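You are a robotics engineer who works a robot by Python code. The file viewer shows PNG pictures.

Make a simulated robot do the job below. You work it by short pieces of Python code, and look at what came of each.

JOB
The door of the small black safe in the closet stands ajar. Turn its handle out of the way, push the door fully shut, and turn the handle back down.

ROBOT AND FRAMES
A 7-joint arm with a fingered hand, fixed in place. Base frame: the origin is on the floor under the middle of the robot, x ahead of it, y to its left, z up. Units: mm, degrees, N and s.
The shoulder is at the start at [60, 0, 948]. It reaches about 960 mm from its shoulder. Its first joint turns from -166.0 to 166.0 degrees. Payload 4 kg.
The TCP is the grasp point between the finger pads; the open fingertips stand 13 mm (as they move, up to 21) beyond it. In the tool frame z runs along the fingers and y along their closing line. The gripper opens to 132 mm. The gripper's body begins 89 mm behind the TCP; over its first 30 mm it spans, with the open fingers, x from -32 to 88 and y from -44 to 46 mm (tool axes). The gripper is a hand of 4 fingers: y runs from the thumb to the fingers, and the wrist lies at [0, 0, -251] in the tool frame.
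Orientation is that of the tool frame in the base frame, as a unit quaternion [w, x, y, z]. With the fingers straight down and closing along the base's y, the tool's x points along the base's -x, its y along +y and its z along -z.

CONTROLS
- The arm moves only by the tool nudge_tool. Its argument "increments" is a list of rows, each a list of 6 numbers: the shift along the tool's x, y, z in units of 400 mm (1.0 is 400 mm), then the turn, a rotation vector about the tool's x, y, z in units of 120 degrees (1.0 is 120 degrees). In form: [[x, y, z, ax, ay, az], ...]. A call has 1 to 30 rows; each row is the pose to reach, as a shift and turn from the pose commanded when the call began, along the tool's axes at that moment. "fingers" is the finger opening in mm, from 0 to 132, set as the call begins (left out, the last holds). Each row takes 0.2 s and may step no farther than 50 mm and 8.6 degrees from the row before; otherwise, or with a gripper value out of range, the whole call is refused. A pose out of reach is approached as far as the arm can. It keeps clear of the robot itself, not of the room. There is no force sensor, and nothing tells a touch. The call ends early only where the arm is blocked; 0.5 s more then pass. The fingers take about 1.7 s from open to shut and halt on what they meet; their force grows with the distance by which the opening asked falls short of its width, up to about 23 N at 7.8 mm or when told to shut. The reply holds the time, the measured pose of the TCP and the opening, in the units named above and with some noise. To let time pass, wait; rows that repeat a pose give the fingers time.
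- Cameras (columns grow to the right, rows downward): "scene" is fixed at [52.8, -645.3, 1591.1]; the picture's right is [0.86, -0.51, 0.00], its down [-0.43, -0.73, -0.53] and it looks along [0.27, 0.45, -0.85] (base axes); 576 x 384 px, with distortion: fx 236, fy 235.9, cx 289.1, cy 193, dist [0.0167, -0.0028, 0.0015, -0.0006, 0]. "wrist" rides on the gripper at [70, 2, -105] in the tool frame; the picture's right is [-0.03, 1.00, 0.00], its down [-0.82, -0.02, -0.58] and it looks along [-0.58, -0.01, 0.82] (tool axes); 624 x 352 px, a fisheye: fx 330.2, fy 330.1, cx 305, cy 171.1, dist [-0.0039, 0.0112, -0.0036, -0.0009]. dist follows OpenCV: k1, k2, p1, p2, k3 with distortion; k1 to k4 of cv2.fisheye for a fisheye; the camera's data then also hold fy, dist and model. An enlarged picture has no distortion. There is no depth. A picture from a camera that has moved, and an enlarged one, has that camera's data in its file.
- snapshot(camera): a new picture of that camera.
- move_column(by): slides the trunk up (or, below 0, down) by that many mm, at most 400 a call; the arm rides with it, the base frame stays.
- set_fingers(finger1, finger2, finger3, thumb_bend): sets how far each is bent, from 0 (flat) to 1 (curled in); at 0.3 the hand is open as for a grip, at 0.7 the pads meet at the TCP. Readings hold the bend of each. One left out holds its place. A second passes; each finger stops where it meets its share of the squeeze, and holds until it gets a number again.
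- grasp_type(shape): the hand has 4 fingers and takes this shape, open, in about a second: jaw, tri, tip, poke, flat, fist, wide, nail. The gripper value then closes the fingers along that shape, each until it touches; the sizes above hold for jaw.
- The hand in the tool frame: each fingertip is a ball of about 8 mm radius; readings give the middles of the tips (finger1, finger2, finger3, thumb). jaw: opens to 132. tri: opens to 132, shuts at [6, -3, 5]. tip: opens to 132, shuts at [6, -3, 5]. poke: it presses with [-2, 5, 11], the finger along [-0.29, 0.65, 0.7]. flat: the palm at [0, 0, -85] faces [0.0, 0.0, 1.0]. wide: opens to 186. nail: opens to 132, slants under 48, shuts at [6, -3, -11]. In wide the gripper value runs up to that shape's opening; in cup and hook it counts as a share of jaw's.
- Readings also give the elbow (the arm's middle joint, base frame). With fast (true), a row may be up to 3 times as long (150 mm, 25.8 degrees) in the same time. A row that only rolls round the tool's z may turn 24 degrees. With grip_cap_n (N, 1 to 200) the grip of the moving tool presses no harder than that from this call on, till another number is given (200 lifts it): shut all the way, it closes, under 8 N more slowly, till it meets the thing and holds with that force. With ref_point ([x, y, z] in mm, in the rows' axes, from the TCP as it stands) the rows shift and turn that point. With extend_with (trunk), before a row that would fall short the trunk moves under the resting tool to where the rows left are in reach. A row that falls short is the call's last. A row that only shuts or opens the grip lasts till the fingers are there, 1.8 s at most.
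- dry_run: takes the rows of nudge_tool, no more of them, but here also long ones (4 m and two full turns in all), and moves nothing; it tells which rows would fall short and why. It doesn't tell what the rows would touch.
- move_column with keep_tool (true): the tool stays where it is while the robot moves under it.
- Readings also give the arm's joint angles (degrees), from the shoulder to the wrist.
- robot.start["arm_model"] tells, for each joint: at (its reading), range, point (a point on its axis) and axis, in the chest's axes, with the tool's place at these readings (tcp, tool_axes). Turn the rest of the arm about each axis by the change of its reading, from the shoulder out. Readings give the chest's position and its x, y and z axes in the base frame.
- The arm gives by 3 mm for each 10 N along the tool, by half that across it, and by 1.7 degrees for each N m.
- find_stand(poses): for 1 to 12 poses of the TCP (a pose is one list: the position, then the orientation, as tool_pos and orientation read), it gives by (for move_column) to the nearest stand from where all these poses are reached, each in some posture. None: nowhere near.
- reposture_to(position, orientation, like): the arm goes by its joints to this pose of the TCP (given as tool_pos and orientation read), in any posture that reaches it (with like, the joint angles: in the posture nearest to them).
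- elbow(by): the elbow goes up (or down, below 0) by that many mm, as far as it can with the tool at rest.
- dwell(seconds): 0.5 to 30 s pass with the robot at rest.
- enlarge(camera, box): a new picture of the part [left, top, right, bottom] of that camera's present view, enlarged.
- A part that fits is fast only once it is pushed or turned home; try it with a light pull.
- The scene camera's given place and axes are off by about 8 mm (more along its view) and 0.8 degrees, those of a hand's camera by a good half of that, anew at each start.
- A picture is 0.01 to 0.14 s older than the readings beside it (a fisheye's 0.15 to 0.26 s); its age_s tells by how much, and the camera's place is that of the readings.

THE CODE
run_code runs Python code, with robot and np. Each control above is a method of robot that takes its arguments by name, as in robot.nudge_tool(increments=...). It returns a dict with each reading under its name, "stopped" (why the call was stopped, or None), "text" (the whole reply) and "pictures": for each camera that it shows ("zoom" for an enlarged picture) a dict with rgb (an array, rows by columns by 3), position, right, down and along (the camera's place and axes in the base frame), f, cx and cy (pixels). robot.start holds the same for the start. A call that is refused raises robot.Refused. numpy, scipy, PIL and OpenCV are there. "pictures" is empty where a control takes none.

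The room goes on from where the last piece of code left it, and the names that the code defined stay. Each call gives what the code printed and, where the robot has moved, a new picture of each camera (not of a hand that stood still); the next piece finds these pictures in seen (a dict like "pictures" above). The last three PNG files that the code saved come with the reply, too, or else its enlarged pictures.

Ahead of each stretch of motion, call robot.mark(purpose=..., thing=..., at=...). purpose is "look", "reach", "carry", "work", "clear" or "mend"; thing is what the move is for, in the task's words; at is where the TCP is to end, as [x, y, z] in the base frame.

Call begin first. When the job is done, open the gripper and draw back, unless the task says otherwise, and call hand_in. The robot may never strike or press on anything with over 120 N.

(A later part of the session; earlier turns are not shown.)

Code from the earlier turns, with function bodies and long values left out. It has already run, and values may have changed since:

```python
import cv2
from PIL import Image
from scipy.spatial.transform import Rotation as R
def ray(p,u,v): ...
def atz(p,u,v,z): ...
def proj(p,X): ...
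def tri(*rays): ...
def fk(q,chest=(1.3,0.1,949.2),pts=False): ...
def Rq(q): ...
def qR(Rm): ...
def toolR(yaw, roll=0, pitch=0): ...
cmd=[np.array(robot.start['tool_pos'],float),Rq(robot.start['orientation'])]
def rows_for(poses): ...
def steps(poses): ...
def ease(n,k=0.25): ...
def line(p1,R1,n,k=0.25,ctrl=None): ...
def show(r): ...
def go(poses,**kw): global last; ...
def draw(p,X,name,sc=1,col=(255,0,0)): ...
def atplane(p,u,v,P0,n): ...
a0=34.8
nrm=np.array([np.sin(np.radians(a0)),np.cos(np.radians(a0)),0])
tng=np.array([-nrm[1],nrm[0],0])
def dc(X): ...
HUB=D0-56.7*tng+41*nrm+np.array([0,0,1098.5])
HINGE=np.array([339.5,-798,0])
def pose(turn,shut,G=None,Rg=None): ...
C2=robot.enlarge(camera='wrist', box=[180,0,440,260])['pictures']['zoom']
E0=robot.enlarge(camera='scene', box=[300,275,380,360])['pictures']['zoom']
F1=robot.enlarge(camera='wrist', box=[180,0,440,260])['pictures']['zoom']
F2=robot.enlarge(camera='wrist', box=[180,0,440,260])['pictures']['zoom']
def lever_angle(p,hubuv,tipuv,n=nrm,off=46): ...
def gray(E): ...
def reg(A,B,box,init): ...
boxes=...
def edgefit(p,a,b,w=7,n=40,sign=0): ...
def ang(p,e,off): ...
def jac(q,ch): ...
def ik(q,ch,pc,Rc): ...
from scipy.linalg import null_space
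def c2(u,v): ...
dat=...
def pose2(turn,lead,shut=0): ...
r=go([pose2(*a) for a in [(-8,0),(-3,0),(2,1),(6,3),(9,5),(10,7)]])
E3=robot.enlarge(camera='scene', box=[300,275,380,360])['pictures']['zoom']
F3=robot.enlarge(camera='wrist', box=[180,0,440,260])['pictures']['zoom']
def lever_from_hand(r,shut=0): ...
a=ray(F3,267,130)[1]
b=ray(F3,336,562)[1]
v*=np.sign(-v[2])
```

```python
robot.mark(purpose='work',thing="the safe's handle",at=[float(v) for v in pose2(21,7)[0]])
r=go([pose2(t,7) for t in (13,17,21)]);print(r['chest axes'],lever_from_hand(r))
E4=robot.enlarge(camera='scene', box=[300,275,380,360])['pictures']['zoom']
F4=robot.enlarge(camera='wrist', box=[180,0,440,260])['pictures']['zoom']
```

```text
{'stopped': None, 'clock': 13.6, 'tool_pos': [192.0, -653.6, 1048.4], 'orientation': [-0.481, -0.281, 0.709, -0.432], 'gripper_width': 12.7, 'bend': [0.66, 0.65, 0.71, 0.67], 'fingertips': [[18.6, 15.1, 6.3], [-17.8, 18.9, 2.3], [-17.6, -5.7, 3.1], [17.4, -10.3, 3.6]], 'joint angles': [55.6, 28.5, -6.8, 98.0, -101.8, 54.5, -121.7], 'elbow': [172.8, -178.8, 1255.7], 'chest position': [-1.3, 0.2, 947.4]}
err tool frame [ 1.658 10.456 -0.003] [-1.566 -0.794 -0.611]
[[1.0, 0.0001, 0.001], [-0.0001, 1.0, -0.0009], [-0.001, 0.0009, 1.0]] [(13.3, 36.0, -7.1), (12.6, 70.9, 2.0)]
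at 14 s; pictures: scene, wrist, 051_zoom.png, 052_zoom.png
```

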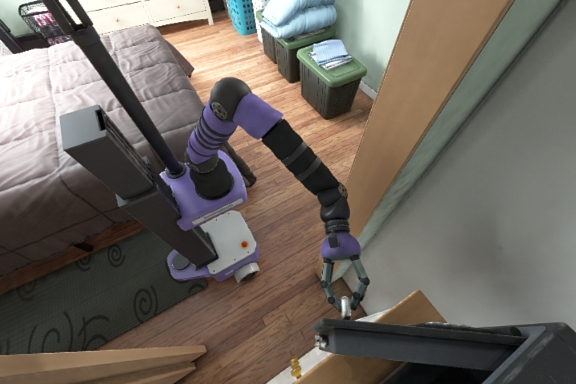

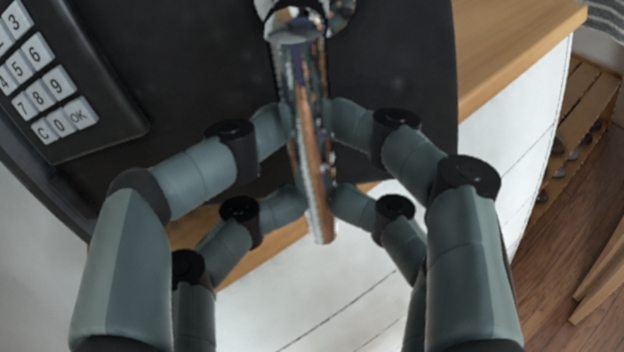

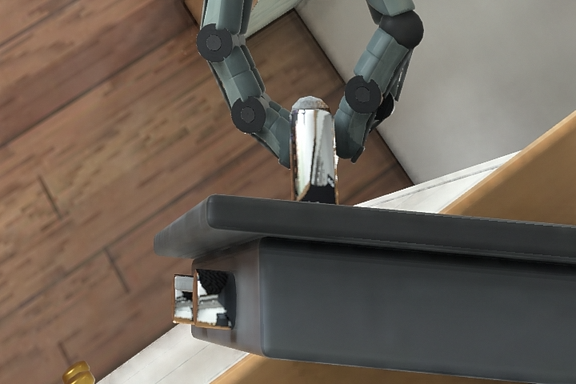

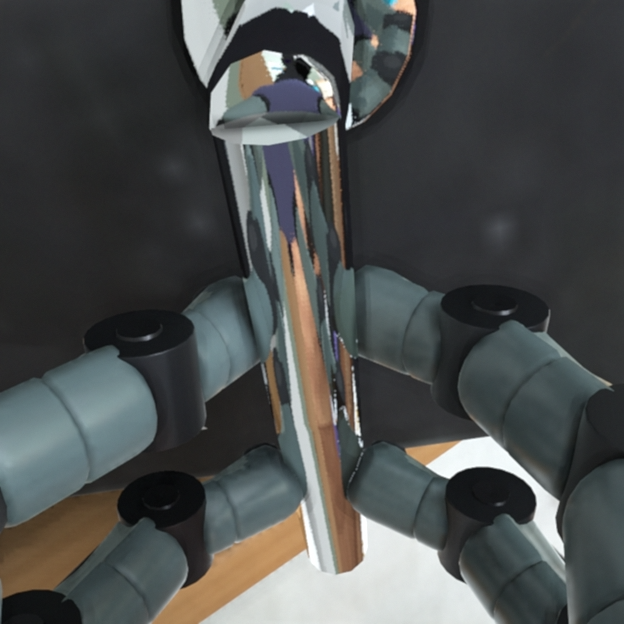

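```python
robot.mark(purpose='work',thing="the safe's handle",at=[float(v) for v in pose2(52,7)[0]])
r=go([pose2(t,7) for t in (24.5,29,33.7,38.4,43,47.7,52)]);print(r['chest axes'],lever_from_hand(r))
E5=robot.enlarge(camera='scene', box=[300,275,380,360])['pictures']['zoom']
F5=robot.enlarge(camera='wrist', box=[180,0,440,260])['pictures']['zoom']
```

```text
{'stopped': None, 'clock': 15.4, 'tool_pos': [212.2, -668.1, 1064.2], 'orientation': [-0.35, -0.103, 0.723, -0.586], 'gripper_width': 12.7, 'bend': [0.66, 0.65, 0.72, 0.67], 'fingertips': [[18.6, 15.1, 6.3], [-17.8, 18.9, 2.3], [-17.6, -5.7, 3.1], [17.4, -10.3, 3.6]], 'joint angles': [55.8, 29.9, -6.0, 97.2, -110.1, 56.1, -86.3], 'elbow': [178.6, -180.0, 1249.8], 'chest position': [-1.0, -0.2, 947.4]}
err tool frame [1.116 9.238 0.62 ] [-1.557 -0.889 -0.591]
[[1.0, 0.0001, 0.0006], [-0.0001, 1.0, -0.0004], [-0.0006, 0.0004, 1.0]] [(46.4, 36.6, -7.5), (44.7, 71.4, 1.7)]
at 15 s; pictures: scene, wrist, 055_zoom.png, 056_zoom.png
```

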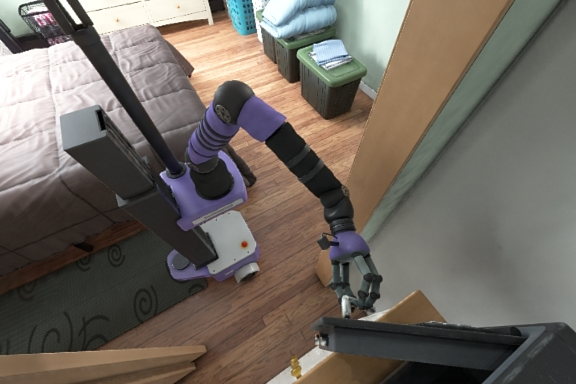

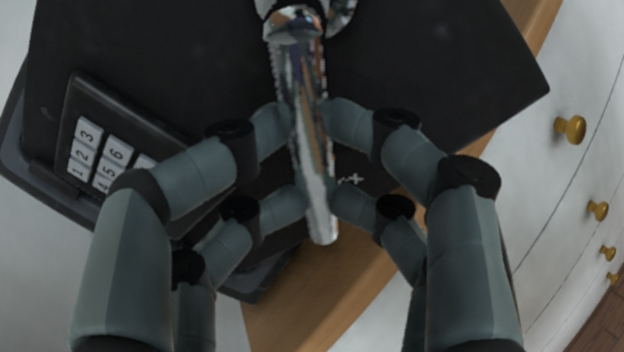

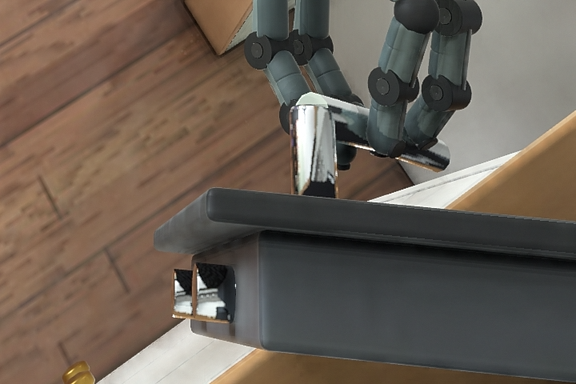

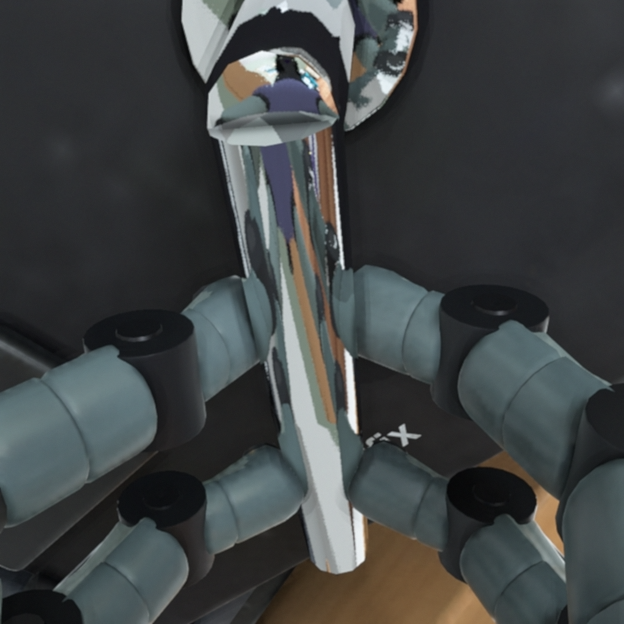

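```python
robot.mark(purpose='work',thing="the safe's handle",at=[float(v) for v in pose2(95,7)[0]])
r=go([pose2(t,7) for t in (56,60.5,65,69.5,74)]);print(r['chest axes'],lever_from_hand(r));TURN=74
E6=robot.enlarge(camera='scene', box=[300,275,380,360])['pictures']['zoom']
if lever_from_hand(r)[1][0]>63.5:
    r=go([pose2(t,7) for t in (78,82.5,87,91.5,95)]);print(r['chest axes'],lever_from_hand(r));TURN=95
E7=robot.enlarge(camera='scene', box=[300,275,380,360])['pictures']['zoom']
F7=robot.enlarge(camera='scene', box=[290,170,420,300])['pictures']['zoom']
```

```text
{'stopped': None, 'clock': 16.9, 'tool_pos': [221.9, -671.5, 1082.0], 'orientation': [-0.244, 0.026, 0.698, -0.672], 'gripper_width': 12.7, 'bend': [0.66, 0.65, 0.72, 0.67], 'fingertips': [[18.1, 14.0, 6.1], [-17.8, 18.9, 2.3], [-17.8, -5.9, 1.9], [17.4, -10.3, 3.6]], 'joint angles': [55.9, 31.0, -5.3, 96.2, -114.6, 59.7, -62.7], 'elbow': [184.3, -186.0, 1247.3], 'chest position': [0.6, -0.3, 949.9]}
err tool frame [ 0.63   8.821 -2.052] [-1.105 -0.843 -0.945]
[[1.0, 0.0001, 0.0002], [-0.0001, 1.0, 0.0001], [-0.0002, -0.0001, 1.0]] [(69.7, 36.7, -4.5), (66.8, 71.3, 4.9)]
{'stopped': None, 'clock': 18.1, 'tool_pos': [223.8, -674.1, 1100.6], 'orientation': [0.135, -0.149, -0.658, 0.726], 'gripper_width': 12.2, 'bend': [0.66, 0.65, 0.72, 0.67], 'fingertips': [[18.1, 14.0, 6.1], [-17.8, 18.9, 2.3], [-17.5, -5.3, 1.5], [16.5, -11.4, 3.9]], 'joint angles': [57.5, 31.7, -2.5, 94.5, -116.8, 64.2, -43.2], 'elbow': [181.7, -193.2, 1240.6], 'chest position': [1.0, -0.7, 949.8]}
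err tool frame [ 0.398  9.522 -1.005] [-1.706 -0.902 -1.464]
[[1.0, 0.0001, -0.0003], [-0.0001, 1.0, 0.0006], [0.0003, -0.0006, 1.0]] [(90.9, 37.6, -5.6), (86.9, 71.6, 4.1)]
at 18 s; pictures: scene, wrist, 059_zoom.png, 061_zoom.png, 062_zoom.png
```

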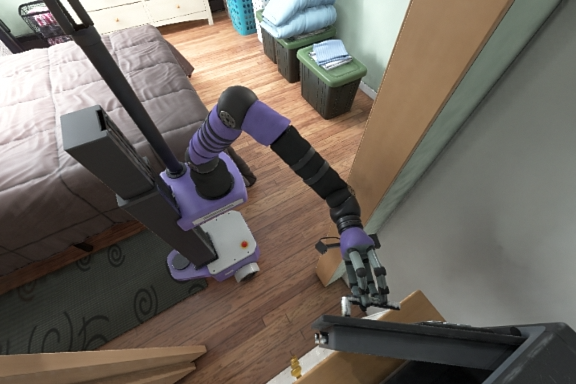

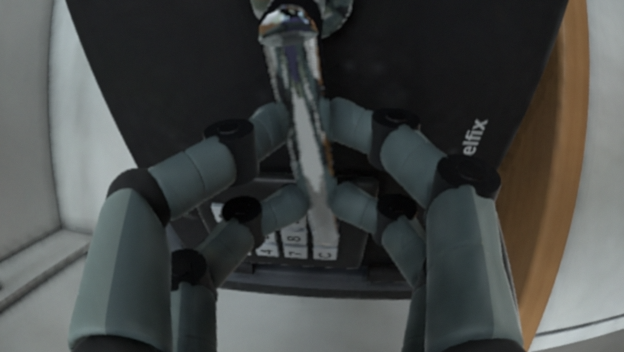

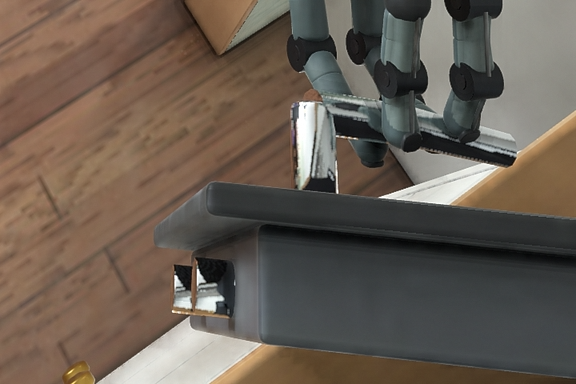

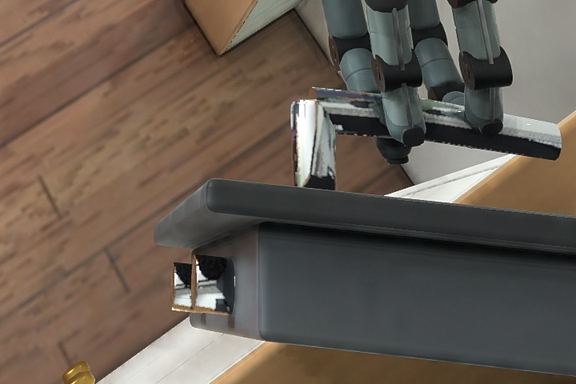

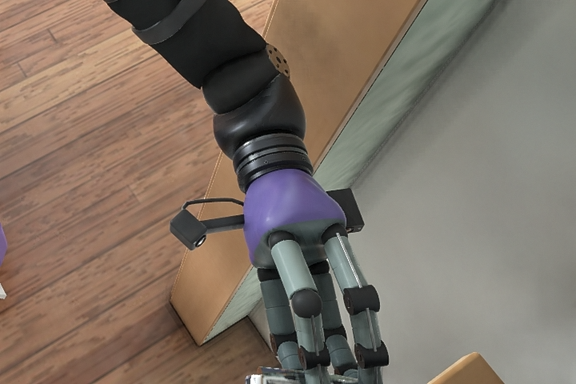

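```python
ss=ease(12,0.25)
P=[pose2(95-1.5*min(1,s*4),7-6*min(1,s*4),26*s) for s in ss]
print(steps(P))
robot.mark(purpose='work',thing="the safe's door",at=[float(v) for v in P[-1][0]])
r=go(P);print(r['chest axes'],lever_from_hand(r,26))
E8=robot.enlarge(camera='scene', box=[330,290,576,384])['pictures']['zoom']
F8=robot.enlarge(camera='wrist', box=[100,0,520,300])['pictures']['zoom']
```

```text
(np.float64(8.846378153445702), np.float64(2.93182981203163))
{'stopped': None, 'clock': 20.9, 'tool_pos': [178.3, -737.4, 1099.9], 'orientation': [-0.027, 0.005, -0.671, 0.741], 'gripper_width': 12.6, 'bend': [0.67, 0.65, 0.72, 0.67], 'fingertips': [[17.9, 14.0, 4.8], [-18.0, 17.0, 2.7], [-18.8, -5.9, 1.9], [17.7, -11.4, 3.4]], 'joint angles': [82.5, 29.9, 6.8, 98.6, -165.1, 45.7, -13.4], 'elbow': [93.0, -214.0, 1250.9], 'chest position': [0.4, -0.2, 950.1]}
err tool frame [ 3.418  2.736 -0.371] [-0.858 -0.596 -0.582]
[[1.0, 0.0001, 0.0004], [-0.0001, 1.0, 0.0], [-0.0004, 0.0, 1.0]] [(90.0, 34.0, -5.2), (87.2, 69.4, 3.3)]
at 21 s; pictures: scene, wrist, 065_zoom.png, 066_zoom.png
```

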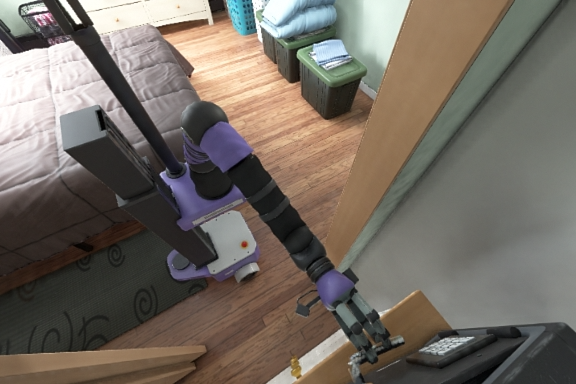

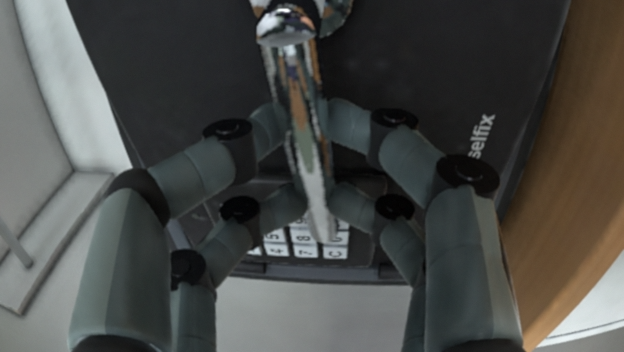

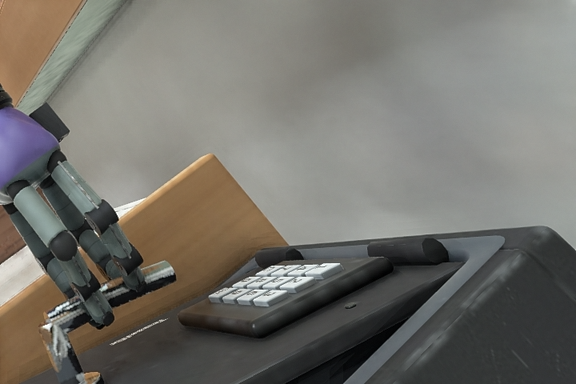

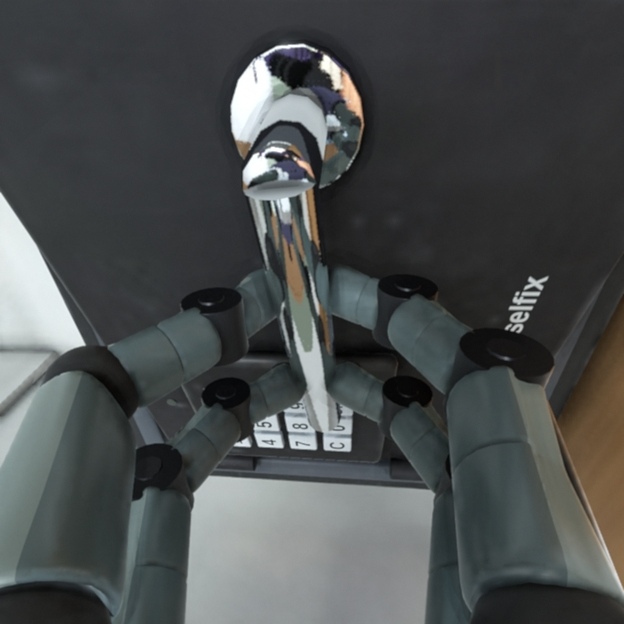

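```python
G8=robot.enlarge(camera='scene', box=[440,315,540,384])['pictures']['zoom']
print(last['text'])
seq=[pose2(93.5,1,s) for s in (29,32,35,37.5)]+[pose2(t,-7,36.5) for t in (80,70,60,50,40,30,20,10,0,-8)]
print(robot.dry_run(increments=rows_for(seq))['text'])
q=last['joint angles'];ch=np.array(last['chest position'])
for p,Rm in seq:
    q=ik(q,ch,p,Rm);print(q,fk(q,ch,True)[2][3])
```

```text
clock: 20.9
tool_pos: [178.3, -737.4, 1099.9]
orientation: [-0.027, 0.005, -0.671, 0.741]
gripper_width: 12.6
shape: jaw
bend: [0.67, 0.65, 0.72, 0.67]
fingertips: [[17.9, 14.0, 4.8], [-18.0, 17.0, 2.7], [-18.8, -5.9, 1.9], [17.7, -11.4, 3.4]]
joint angles: [82.5, 29.9, 6.8, 98.6, -165.1, 45.7, -13.4]
elbow: [93.0, -214.0, 1250.9]
joints allow a turn about the tool's z of: [230.0, -160.0]
trunk travel left (down, up): [-393.0, 197.0]
chest position: [0.4, -0.2, 950.1]
chest axes: [[1.0, 0.0001, 0.0004], [-0.0001, 1.0, 0.0], [-0.0004, 0.0, 1.0]]
would fall short: row 1, 2, 3, 4, 5, 6, 7, 8, 9, 10 (row 1: joint 5 at its end (1 is at the shoulder); short by 9.0 mm and 3.0 degrees; another posture of the arm reaches the last pose; with extend_with the robot looks for a place from which the rows are in reach)
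fingertips at the last pose, as now bent (base frame): [[94.0, -779.0, 1065.0], [85.0, -771.0, 1031.0], [108.0, -767.0, 1028.0], [119.0, -775.0, 1062.0]]
[  84.706   31.209    7.89    96.972 -170.661   45.415   -9.173] [  85.947 -222.019 1247.181]
[  87.408   32.22     9.102   95.291 -177.332   43.952   -4.694] [  76.477 -228.046 1243.259]
[  90.124   33.462   10.552   93.234 -184.15    42.63    -0.147] [  66.586 -234.724 1238.328]
[  92.36    34.677   11.925   91.231 -189.944   41.61     3.705] [  58.068 -240.735 1233.389]
[  89.517   34.544    7.401   92.706 -191.115   40.964   -6.276] [  67.08  -240.323 1233.666]
[  88.099   34.336    4.472   92.772 -193.6     39.251  -12.438] [  71.086 -239.275 1234.427]
[  86.599   34.117    1.463   92.766 -195.904   37.43   -18.678] [  75.317 -238.025 1235.282]
[  84.988   33.897   -1.648   92.687 -198.001   35.523  -25.015] [  79.874 -236.591 1236.197]
[  83.231   33.689   -4.89    92.538 -199.86    33.561  -31.467] [  84.873 -234.998 1237.123]
[  81.293   33.513   -8.298   92.323 -201.453   31.575  -38.049] [  90.442 -233.279 1237.992]
[  79.135   33.391  -11.919   92.05  -202.752   29.605  -44.772] [  96.724 -231.474 1238.721]
[  76.72    33.356  -15.803   91.725 -203.736   27.694  -51.633] [ 103.877 -229.63  1239.201]
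[  74.015   33.448  -20.006   91.359 -204.397   25.889  -58.612] [ 112.075 -227.804 1239.292]
[  71.619   33.65   -23.644   91.044 -204.709   24.559  -64.236] [ 119.532 -226.4   1238.963]
at 21 s; pictures: scene, wrist, 068_zoom.png
```

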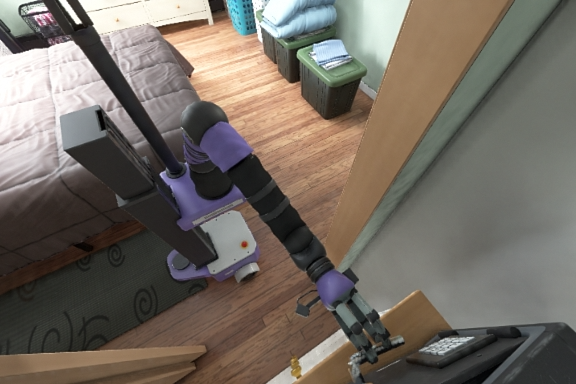

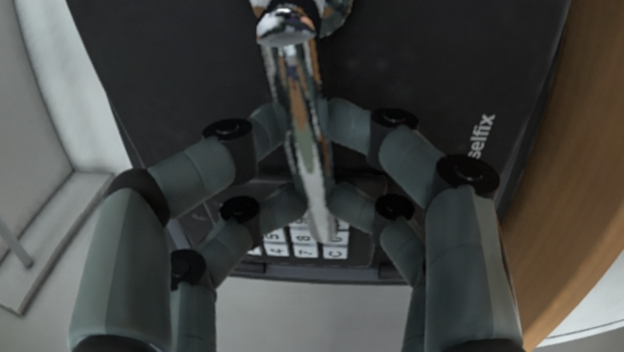

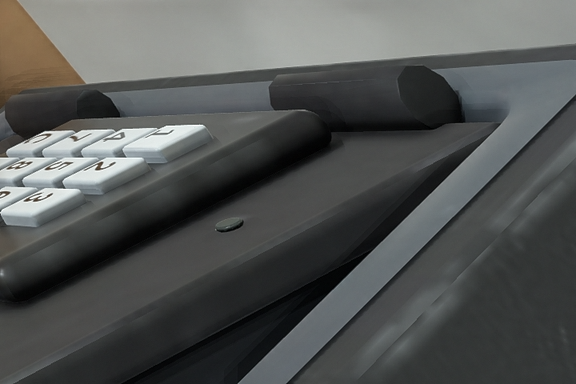

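```python
print('door top',atz(G8,497,125,1214),atz(G8,35,383,1214),'frame',atz(G8,510,110,1214),atz(G8,238,383,1214))
q0=np.array(last['joint angles'],float);ch=np.array(last['chest position']);p0,R0=fk(q0,ch);R0=R.from_matrix(R0)
def swivel(q,amt):
    q=np.array(q,float);n=int(abs(amt)/2)+1
    for _ in range(n):
        N=null_space(jac(q,ch)).ravel();N*=np.sign(N[0]);q=ik(q+N*amt/n,ch,p0,R0)
    return q
for amt in (-40,-20,0,20,30,40,50,60,80):
    q=swivel(q0,amt);s='%d q %s elbow %s'%(amt,np.round(q),np.round(fk(q,ch,True)[2][3]));j5=[]
    for p,Rm in seq: q=ik(q,ch,p,Rm);j5.append(round(q[4]))
    print(s,'\n    j5',j5,'end',np.round(q),np.round(fk(q,ch,True)[2][3]))
```

```text
door top [ 332.913 -803.883 1214.   ] [ 196.116 -781.062 1214.   ] frame [ 338.68  -803.614 1214.   ] [ 235.353 -804.098 1214.   ]
-40 q [  61.   31.  -22.   99. -168.   43.    3.] elbow [ 155. -202. 1248.] 
    j5 [-173, -180, -187, -192, -194, -197, -200, -202, -205, -207, -210, -212, -213, -215] end [  56.   41.  -49.   91. -215.   31.  -40.] [ 181. -231. 1215.]
-20 q [  72.   30.   -8.   99. -166.   44.   -5.] elbow [ 123. -207. 1252.] 
    j5 [-172, -179, -186, -191, -193, -195, -198, -201, -203, -205, -207, -208, -209, -210] end [  64.   36.  -36.   91. -210.   27.  -53.] [ 148. -228. 1230.]
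0 q [  82.   30.    7.   99. -165.   46.  -13.] elbow [  93. -214. 1252.] 
    j5 [-171, -177, -184, -190, -191, -194, -196, -198, -200, -201, -203, -204, -204, -205] end [  72.   34.  -24.   91. -205.   25.  -64.] [ 120. -226. 1239.]
20 q [  93.   31.   21.   99. -164.   47.  -22.] elbow [  62. -222. 1248.] 
    j5 [-170, -176, -183, -188, -189, -191, -193, -195, -196, -198, -198, -199, -199, -199] end [  79.   32.  -13.   91. -199.   23.  -75.] [  95. -226. 1243.]
30 q [  98.   33.   29.   99. -164.   48.  -26.] elbow [  45. -227. 1244.] 
    j5 [-169, -175, -182, -187, -188, -190, -192, -193, -194, -195, -196, -196, -196, -196] end [  83.   32.   -8.   91. -196.   22.  -81.] [  84. -226. 1244.]
40 q [ 103.   34.   36.   99. -164.   49.  -30.] elbow [  28. -232. 1239.] 
    j5 [-169, -175, -181, -186, -187, -189, -190, -191, -192, -193, -193, -193, -193, -193] end [  86.   32.   -3.   91. -193.   22.  -86.] [  74. -226. 1245.]
50 q [ 108.   36.   43.   99. -163.   50.  -35.] elbow [  11. -238. 1231.] 
    j5 [-168, -174, -180, -185, -185, -187, -188, -189, -190, -191, -191, -191, -190, -190] end [  89.   32.    2.   91. -190.   21.  -91.] [  64. -227. 1245.]
60 q [ 112.   39.   50.   99. -163.   52.  -40.] elbow [  -8. -245. 1222.] 
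    j5 [-168, -173, -179, -183, -184, -185, -186, -187, -188, -188, -188, -188, -187, -187] end [  93.   32.    6.   91. -187.   21.  -96.] [  54. -227. 1244.]
80 q [ 119.   46.   63.   99. -164.   54.  -51.] elbow [ -45. -260. 1194.] 
    j5 [-168, -172, -176, -180, -180, -181, -182, -182, -182, -182, -182, -182, -181, -180] end [  99.   33.   15.   91. -180.   21. -106.] [  35. -228. 1242.]
at 21 s; pictures: none, as the robot has not moved
```

```python
HINGE2=np.array([339.5,-803.0,0])
def pose3(theta,shut,alpha,beta,lead=0,droll=0,rho=53.5,depth=3.0):
    Q=R.from_rotvec(-nrm*np.radians(theta))
    p=HUB+Q.apply(np.array([0,0,-rho])-tng*lead)+depth*nrm
    Rm=Q*R.from_rotvec(-nrm*np.radians(droll))*toolR(a0-beta,0,alpha)
    Dr=R.from_euler('z',shut,degrees=True)
    return HINGE2+Dr.apply(p-HINGE2),Dr*Rm
print(cmd[0],pose3(93.5,26,-11,6,1)[0],last['tool_pos'])
def check(seq):
    q=q0.copy()
    for p,Rm in seq:
        q=ik(q,ch,p,Rm);print(np.round(q),p,np.round(p+Rm.apply([0,0,-251])))
for aend,bend in ((2,-10),(0,-8)):
    seq=[pose3(93.5,26+10*f,-11+(aend+11)*f,6-3*f,0) for f in (.25,.5,.75,1)]
    seq+=[pose3(93.5-101*f,36,aend+(-8-aend)*f*f,3+(bend-3)*min(1,f*1.3),-7) for f in np.linspace(.1,1,10)]
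    check(seq);print(robot.dry_run(increments=rows_for(seq))['text'])
```

```text
[ 181.605 -737.332 1102.795] [ 178.92  -737.762 1102.764] [178.3, -737.4, 1099.9]
[  82.   31.    7.   97. -163.   45.  -14.] [ 176.287 -744.835 1101.766] [ 171. -495. 1077.]
[  82.   32.    6.   95. -161.   43.  -15.] [ 173.906 -752.009 1101.766] [ 172. -502. 1081.]
[  82.   32.    6.   93. -160.   41.  -16.] [ 171.839 -759.281 1101.766] [ 173. -509. 1085.]
[  81.   33.    5.   91. -158.   39.  -18.] [ 170.092 -766.636 1101.766] [ 174. -516. 1089.]
[  80.   33.    2.   92. -159.   39.  -25.] [ 169.033 -766.658 1085.397] [ 171. -516. 1079.]
[  78.   34.   -1.   92. -160.   37.  -33.] [ 165.924 -766.723 1076.421] [ 168. -516. 1076.]
[  75.   34.   -4.   92. -160.   36.  -41.] [ 161.291 -766.82  1068.13 ] [ 164. -516. 1074.]
[  73.   34.   -8.   92. -160.   34.  -49.] [ 155.275 -766.946 1060.78 ] [ 161. -516. 1073.]
[  70.   34.  -12.   92. -159.   32.  -57.] [ 148.064 -767.097 1054.599] [ 159. -517. 1072.]
[  67.   35.  -17.   92. -158.   30.  -66.] [ 139.881 -767.269 1049.778] [ 157. -518. 1073.]
[  64.   36.  -22.   92. -155.   29.  -75.] [ 130.979 -767.455 1046.468] [ 156. -519. 1073.]
[  61.   37.  -28.   92. -154.   27.  -83.] [ 121.635 -767.651 1044.77 ] [ 155. -520. 1073.]
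[  59.   38.  -32.   92. -155.   26.  -89.] [ 112.138 -767.85  1044.738] [ 149. -521. 1073.]
[  56.   39.  -36.   91. -156.   25.  -96.] [ 102.783 -768.046 1046.371] [ 145. -522. 1075.]
every row is in reach
fingertips at the last pose, as now bent (base frame): [[90.0, -774.0, 1066.0], [83.0, -766.0, 1031.0], [106.0, -769.0, 1028.0], [114.0, -776.0, 1063.0]]
[  83.   31.    7.   97. -164.   45.  -13.] [ 176.287 -744.835 1101.766] [ 169. -495. 1077.]
[  83.   32.    7.   95. -164.   43.  -14.] [ 173.906 -752.009 1101.766] [ 168. -502. 1081.]
[  83.   32.    6.   93. -163.   41.  -14.] [ 171.839 -759.281 1101.766] [ 166. -509. 1085.]
[  83.   33.    6.   91. -162.   39.  -15.] [ 170.092 -766.636 1101.766] [ 166. -516. 1089.]
[  81.   33.    3.   92. -164.   38.  -22.] [ 169.033 -766.658 1085.397] [ 163. -516. 1079.]
[  79.   33.   -0.   92. -164.   37.  -29.] [ 165.924 -766.723 1076.421] [ 159. -516. 1076.]
[  77.   33.   -4.   93. -165.   35.  -37.] [ 161.291 -766.82  1068.13 ] [ 156. -516. 1075.]
[  75.   34.   -8.   93. -165.   33.  -45.] [ 155.275 -766.946 1060.78 ] [ 153. -516. 1074.]
[  72.   34.  -12.   93. -164.   32.  -53.] [ 148.064 -767.097 1054.599] [ 150. -517. 1073.]
[  69.   34.  -17.   93. -163.   30.  -62.] [ 139.881 -767.269 1049.778] [ 148. -518. 1074.]
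[  65.   35.  -22.   92. -162.   28.  -70.] [ 130.979 -767.455 1046.468] [ 147. -519. 1074.]
[  62.   36.  -27.   92. -161.   27.  -78.] [ 121.635 -767.651 1044.77 ] [ 145. -520. 1074.]
[  60.   37.  -31.   92. -162.   26.  -84.] [ 112.138 -767.85  1044.738] [ 140. -520. 1075.]
[  57.   38.  -36.   92. -162.   25.  -91.] [ 102.783 -768.046 1046.371] [ 136. -521. 1076.]
every row is in reach
fingertips at the last pose, as now bent (base frame): [[90.0, -774.0, 1066.0], [83.0, -767.0, 1031.0], [106.0, -769.0, 1028.0], [115.0, -776.0, 1063.0]]
at 21 s; pictures: scene, wrist
```

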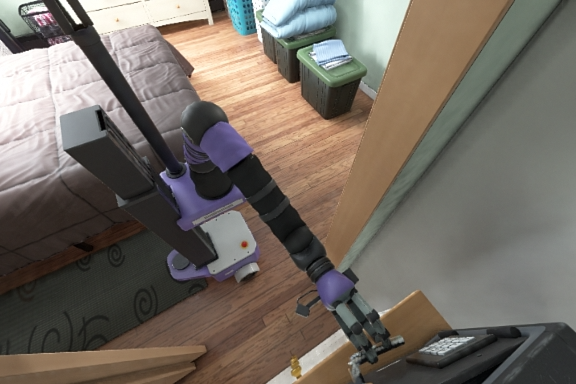

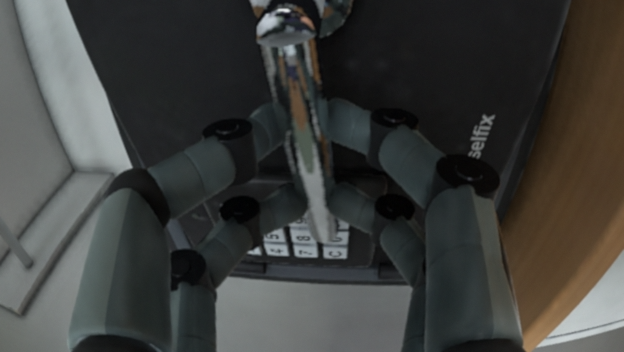

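```python
fs=ease(7,0.2)
P=[pose3(93.5,26+9.7*f,-11+13*f,6-3*f,0) for f in fs]
print(steps(P))
robot.mark(purpose='work',thing="the safe's door",at=[float(v) for v in P[-1][0]])
r=go(P);HINGE=HINGE2;print(r['chest axes'],lever_from_hand(r,35.7))
G9=robot.enlarge(camera='scene', box=[440,315,540,384])['pictures']['zoom']
E9=robot.enlarge(camera='scene', box=[330,290,576,384])['pictures']['zoom']
F9=robot.enlarge(camera='wrist', box=[60,0,560,300])['pictures']['zoom']
```

```text
(np.float64(5.133193036303492), np.float64(0.8765701563990698))
{'stopped': None, 'clock': 22.5, 'tool_pos': [170.1, -763.2, 1099.3], 'orientation': [-0.02, -0.015, -0.692, 0.721], 'gripper_width': 13.5, 'bend': [0.66, 0.66, 0.72, 0.67], 'fingertips': [[18.3, 13.9, 5.9], [-18.0, 17.0, 2.7], [-18.8, -5.9, 1.9], [18.1, -11.9, 5.5]], 'joint angles': [82.0, 32.2, 5.6, 91.6, -160.1, 38.4, -16.5], 'elbow': [93.4, -227.4, 1240.3], 'chest position': [0.6, 0.0, 950.1]}
err tool frame [ 0.388  2.316 -2.665] [-0.601 -1.596 -0.702]
[[1.0, 0.0001, 0.0001], [-0.0001, 1.0, -0.0003], [-0.0001, 0.0003, 1.0]] [(88.6, 35.1, -0.0), (87.0, 72.0, 2.9)]
at 23 s; pictures: scene, wrist, 075_zoom.png, 076_zoom.png, 077_zoom.png
```

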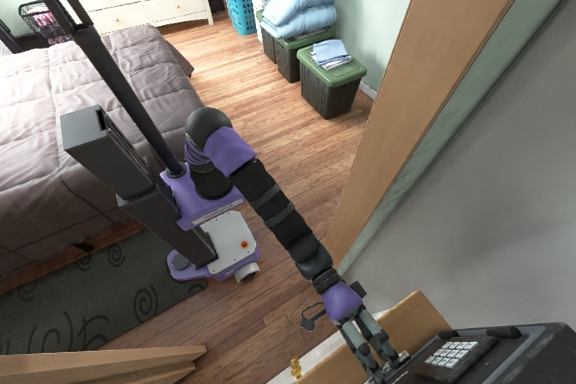

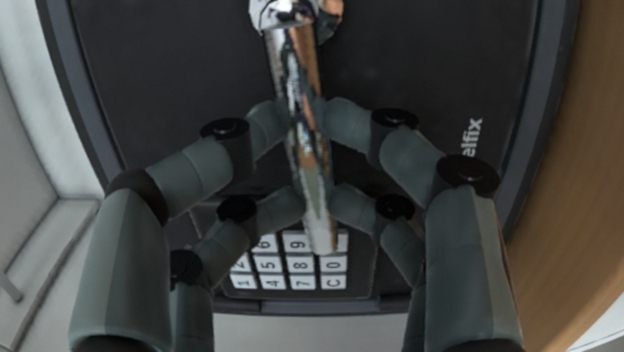

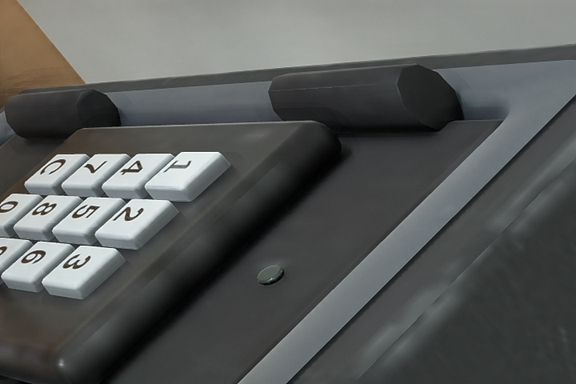

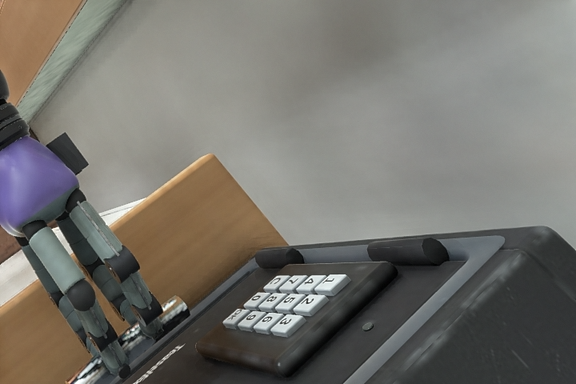

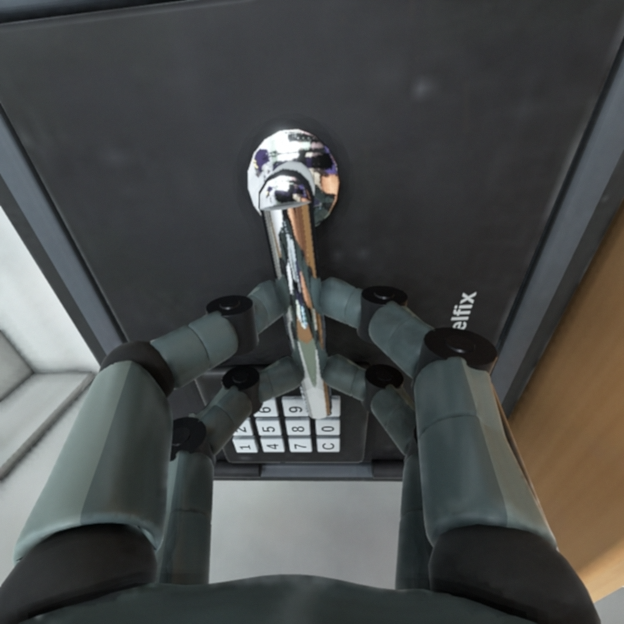

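```python
H9=robot.enlarge(camera='scene', box=[465,335,535,384])['pictures']['zoom']
I9=robot.enlarge(camera='wrist', box=[0,0,300,200])['pictures']['zoom']
J9=robot.enlarge(camera='wrist', box=[330,0,624,200])['pictures']['zoom']
for n,p in zip('abc',(H9,I9,J9)):
    g=(255*np.clip(p['rgb']/130.,0,1)).astype(np.uint8); Image.fromarray(cv2.resize(g,None,fx=1.6,fy=1.6,interpolation=cv2.INTER_CUBIC)).save(n+'.png')
```

```text
at 23 s; pictures: a.png, b.png, c.png
```

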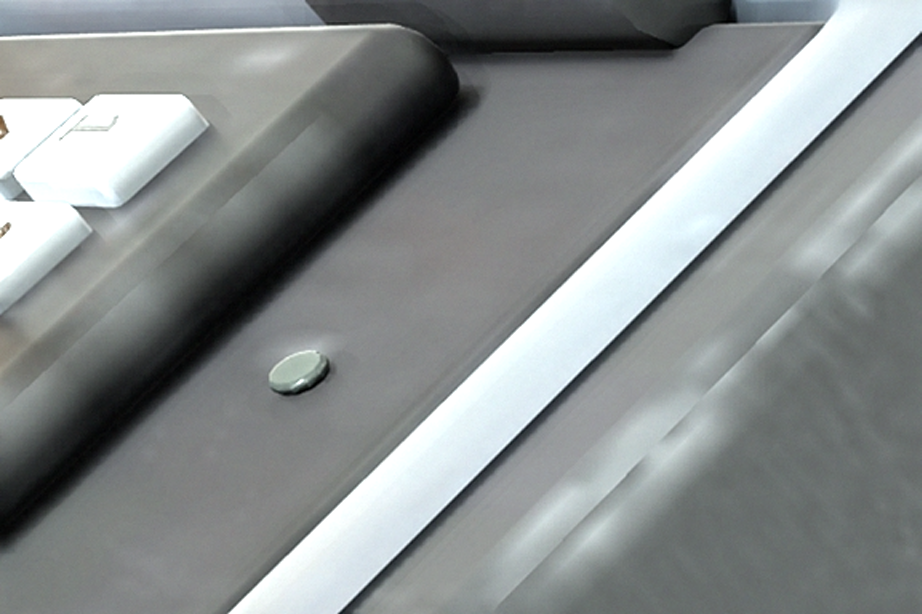

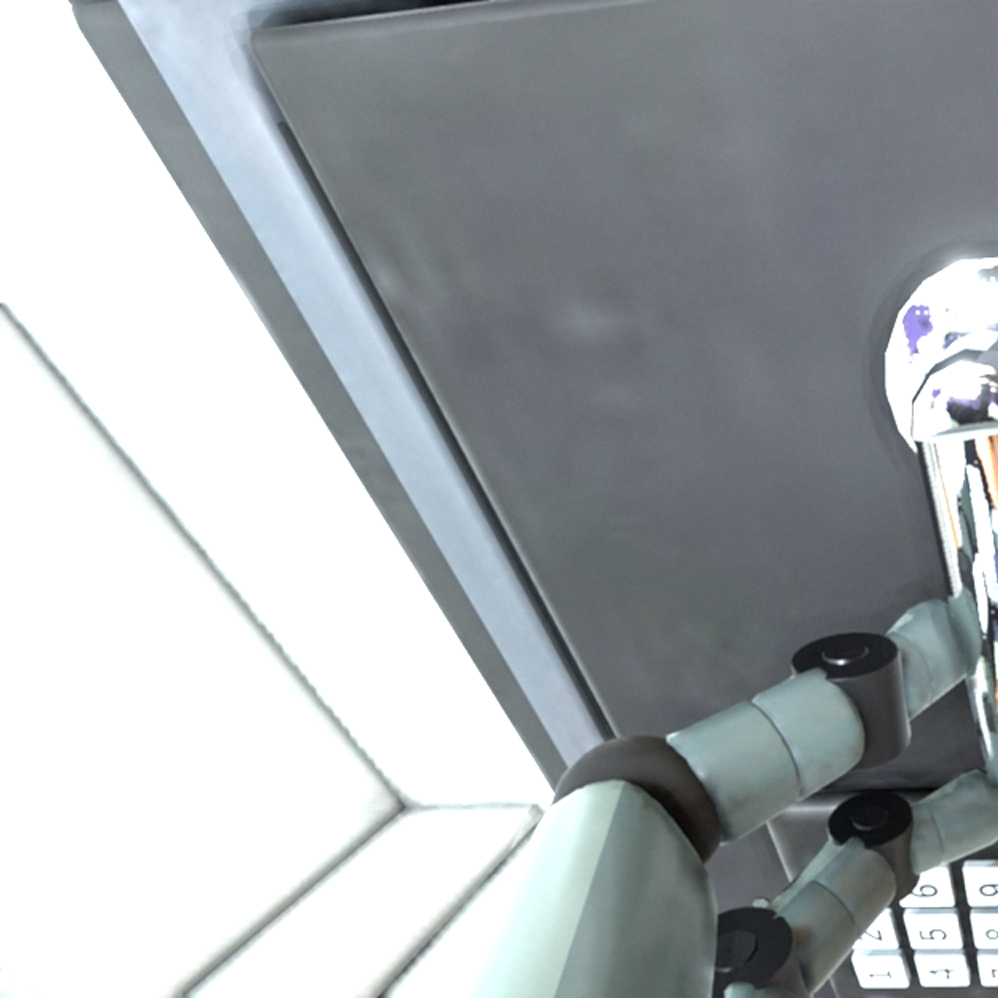

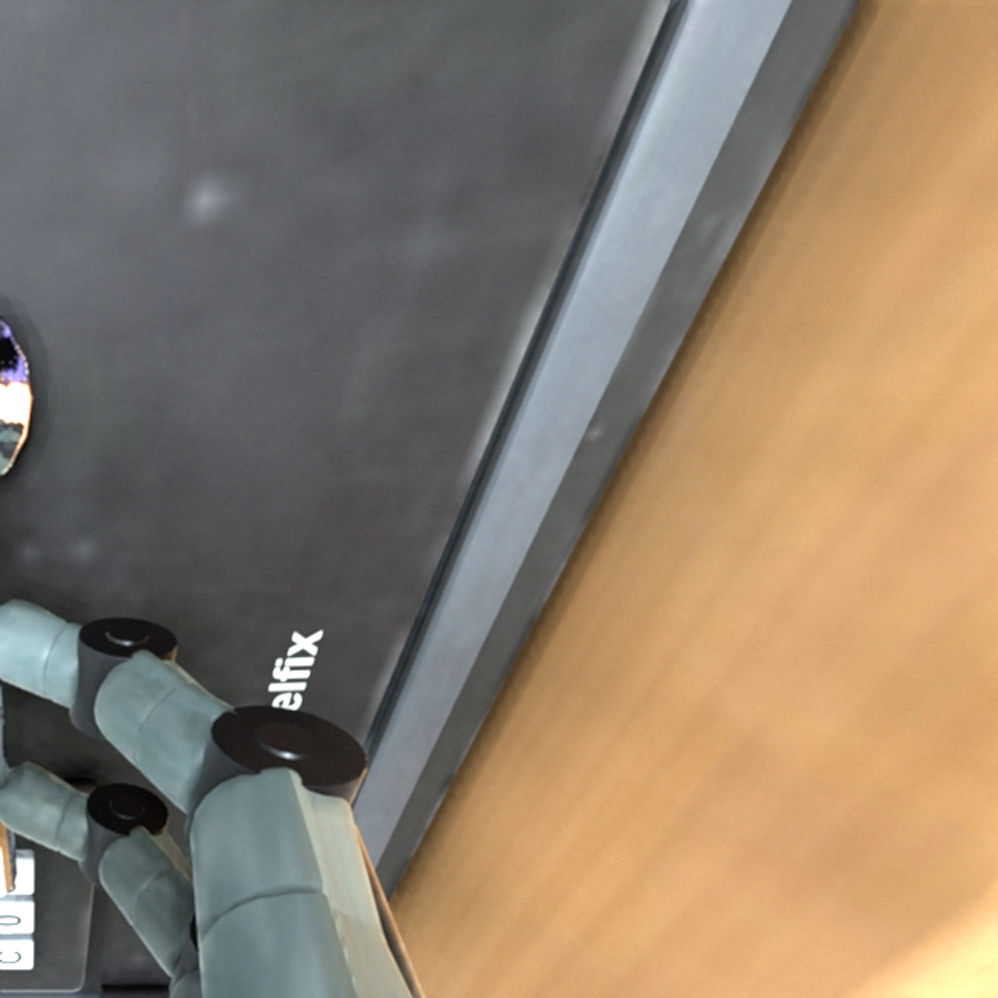

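```python
P=[pose3(93.5,s,2,3,0) for s in (36.5,37.3)]
robot.mark(purpose='work',thing="the safe's door",at=[float(v) for v in P[-1][0]])
r=go(P);print(r['chest axes'],lever_from_hand(r,35.7))
H10=robot.enlarge(camera='scene', box=[465,335,535,384])['pictures']['zoom']
E10=robot.enlarge(camera='scene', box=[330,290,576,384])['pictures']['zoom']
print('LED',reg(H9,H10,(160,212,215,252),[0,0]),'key',reg(H9,H10,(10,50,140,135),[0,0]),'logo/keypad',reg(E9,E10,(190,300,300,380),[0,0]))
X=atz(H9,187,232,1195);print(X,proj(H9,HINGE+R.from_euler('z',1,degrees=True).apply(X-HINGE))-proj(H9,X))
```

```text
{'stopped': None, 'clock': 23.2, 'tool_pos': [170.0, -763.6, 1099.4], 'orientation': [-0.028, -0.011, -0.694, 0.72], 'gripper_width': 13.6, 'bend': [0.66, 0.66, 0.72, 0.67], 'fingertips': [[18.3, 13.9, 5.9], [-18.0, 17.0, 2.7], [-18.8, -5.9, 1.9], [18.1, -11.9, 5.5]], 'joint angles': [83.0, 32.3, 6.2, 91.5, -162.2, 37.7, -14.9], 'elbow': [92.1, -227.0, 1242.1], 'chest position': [0.5, 0.8, 948.3]}
err tool frame [-0.599  2.06  -6.995] [-0.785 -0.956 -0.428]
[[1.0, 0.0001, 0.0001], [-0.0001, 1.0, -0.0014], [-0.0001, 0.0014, 1.0]] [(88.6, 35.1, -0.7), (87.2, 71.9, 2.8)]
LED (array([0.032, 0.021]), np.float64(0.0027651789132505655)) key (array([-0.026,  0.003]), np.float64(0.0009254207252524793)) logo/keypad (array([-0.002,  0.005]), np.float64(0.0022933916188776493))
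[ 269.599 -802.597 1195.   ] [[6.241 7.461]]
at 23 s; pictures: scene, wrist, 083_zoom.png, 084_zoom.png
```

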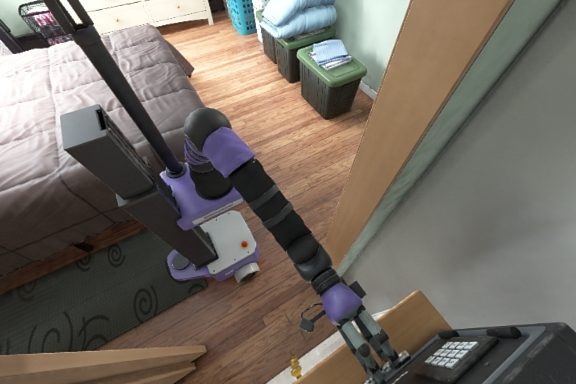

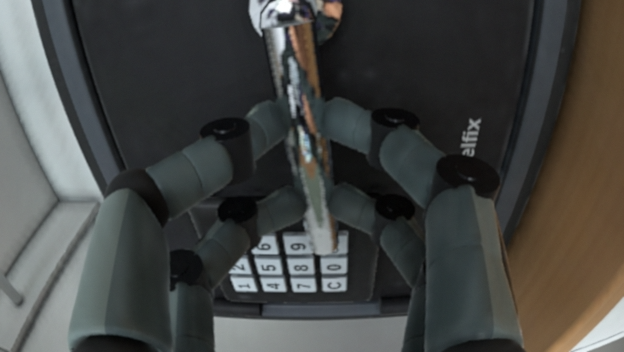

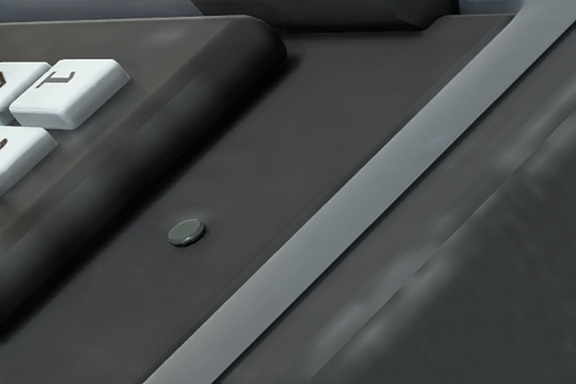

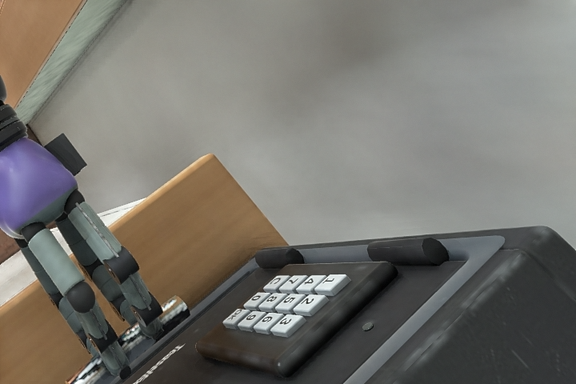

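```python
def down(th):
    f=(93.5-th)/101.5
    return pose3(th,35.0,2.5+(-6-2.5)*f*f,3+(-11-3)*min(1,f*1.3),-7*min(1,(93.5-th)/12),depth=-1.5,rho=54)
segs=[(90,85,79,73,67,61),(56,50,44,38,32,26),(21,15,9,3,-2,-6,-8)]
allp=[down(t) for s in segs for t in s]
print(steps(allp),cmd[0],allp[0][0],allp[-1][0])
d=robot.dry_run(increments=rows_for(allp));print(d['text'])
if 'every row is in reach' in d['text']:
    robot.mark(purpose='work',thing="the safe's handle",at=[float(v) for v in allp[-1][0]])
    for s in segs:
        r=go([down(t) for t in s]);L=lever_from_hand(r,35.0);print(r['chest axes'],L)
        if r['stopped'] or L[1][0]-s[-1]>13: print('lever lags, halt');break
H11=robot.enlarge(camera='scene', box=[465,335,535,384])['pictures']['zoom']
F11=robot.enlarge(camera='wrist', box=[60,0,560,300])['pictures']['zoom']
print('LED',reg(H9,H11,(160,212,215,252),[0,0]))
```

```text
(np.float64(7.716573520916602), np.float64(6.098502970622453)) [ 169.31  -770.489 1101.766] [ 171.368 -768.183 1096.458] [ 102.921 -768.422 1046.   ]
every row is in reach
fingertips at the last pose, as now bent (base frame): [[90.0, -774.0, 1066.0], [83.0, -767.0, 1031.0], [106.0, -770.0, 1028.0], [115.0, -778.0, 1062.0]]
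{'stopped': None, 'clock': 24.9, 'tool_pos': [165.6, -759.7, 1080.4], 'orientation': [-0.178, -0.157, 0.691, -0.682], 'gripper_width': 12.9, 'bend': [0.68, 0.71, 0.66, 0.67], 'fingertips': [[17.1, 12.0, 3.9], [-17.9, 7.3, 2.4], [-17.2, -15.5, 4.4], [18.8, -10.4, 3.3]], 'joint angles': [74.2, 32.9, -4.9, 92.2, -156.9, 36.1, -43.7], 'elbow': [120.3, -223.9, 1240.7], 'chest position': [0.8, 1.9, 949.5]}
err tool frame [  3.275 -14.13   -9.122] [ 1.577 -0.026  1.639]
[[1.0, 0.0001, -0.0001], [-0.0001, 1.0, -0.0031], [0.0001, 0.0031, 1.0]] [(71.7, 33.5, 3.9), (71.0, 69.4, 3.0)]
{'stopped': None, 'clock': 26.6, 'tool_pos': [145.2, -758.1, 1060.4], 'orientation': [-0.386, -0.349, 0.642, -0.563], 'gripper_width': 16.7, 'bend': [0.68, 0.71, 0.61, 0.66], 'fingertips': [[17.1, 12.0, 3.9], [-17.9, 7.3, 2.4], [-17.6, -23.7, 4.7], [19.3, -13.1, 3.3]], 'joint angles': [63.2, 34.7, -21.0, 92.4, -152.1, 31.1, -74.0], 'elbow': [155.2, -218.3, 1232.7], 'chest position': [1.3, 3.1, 949.3]}
err tool frame [  7.264 -13.542 -12.636] [1.915 0.403 1.156]
[[1.0, 0.0001, -0.0011], [-0.0001, 1.0, -0.0033], [0.0011, 0.0033, 1.0]] [(41.8, 29.4, 4.8), (40.4, 66.2, 4.3)]
lever lags, halt
LED (array([0.035, 0.076]), np.float64(0.011426632292568684))
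at 27 s; pictures: scene, wrist, 089_zoom.png, 090_zoom.png
```

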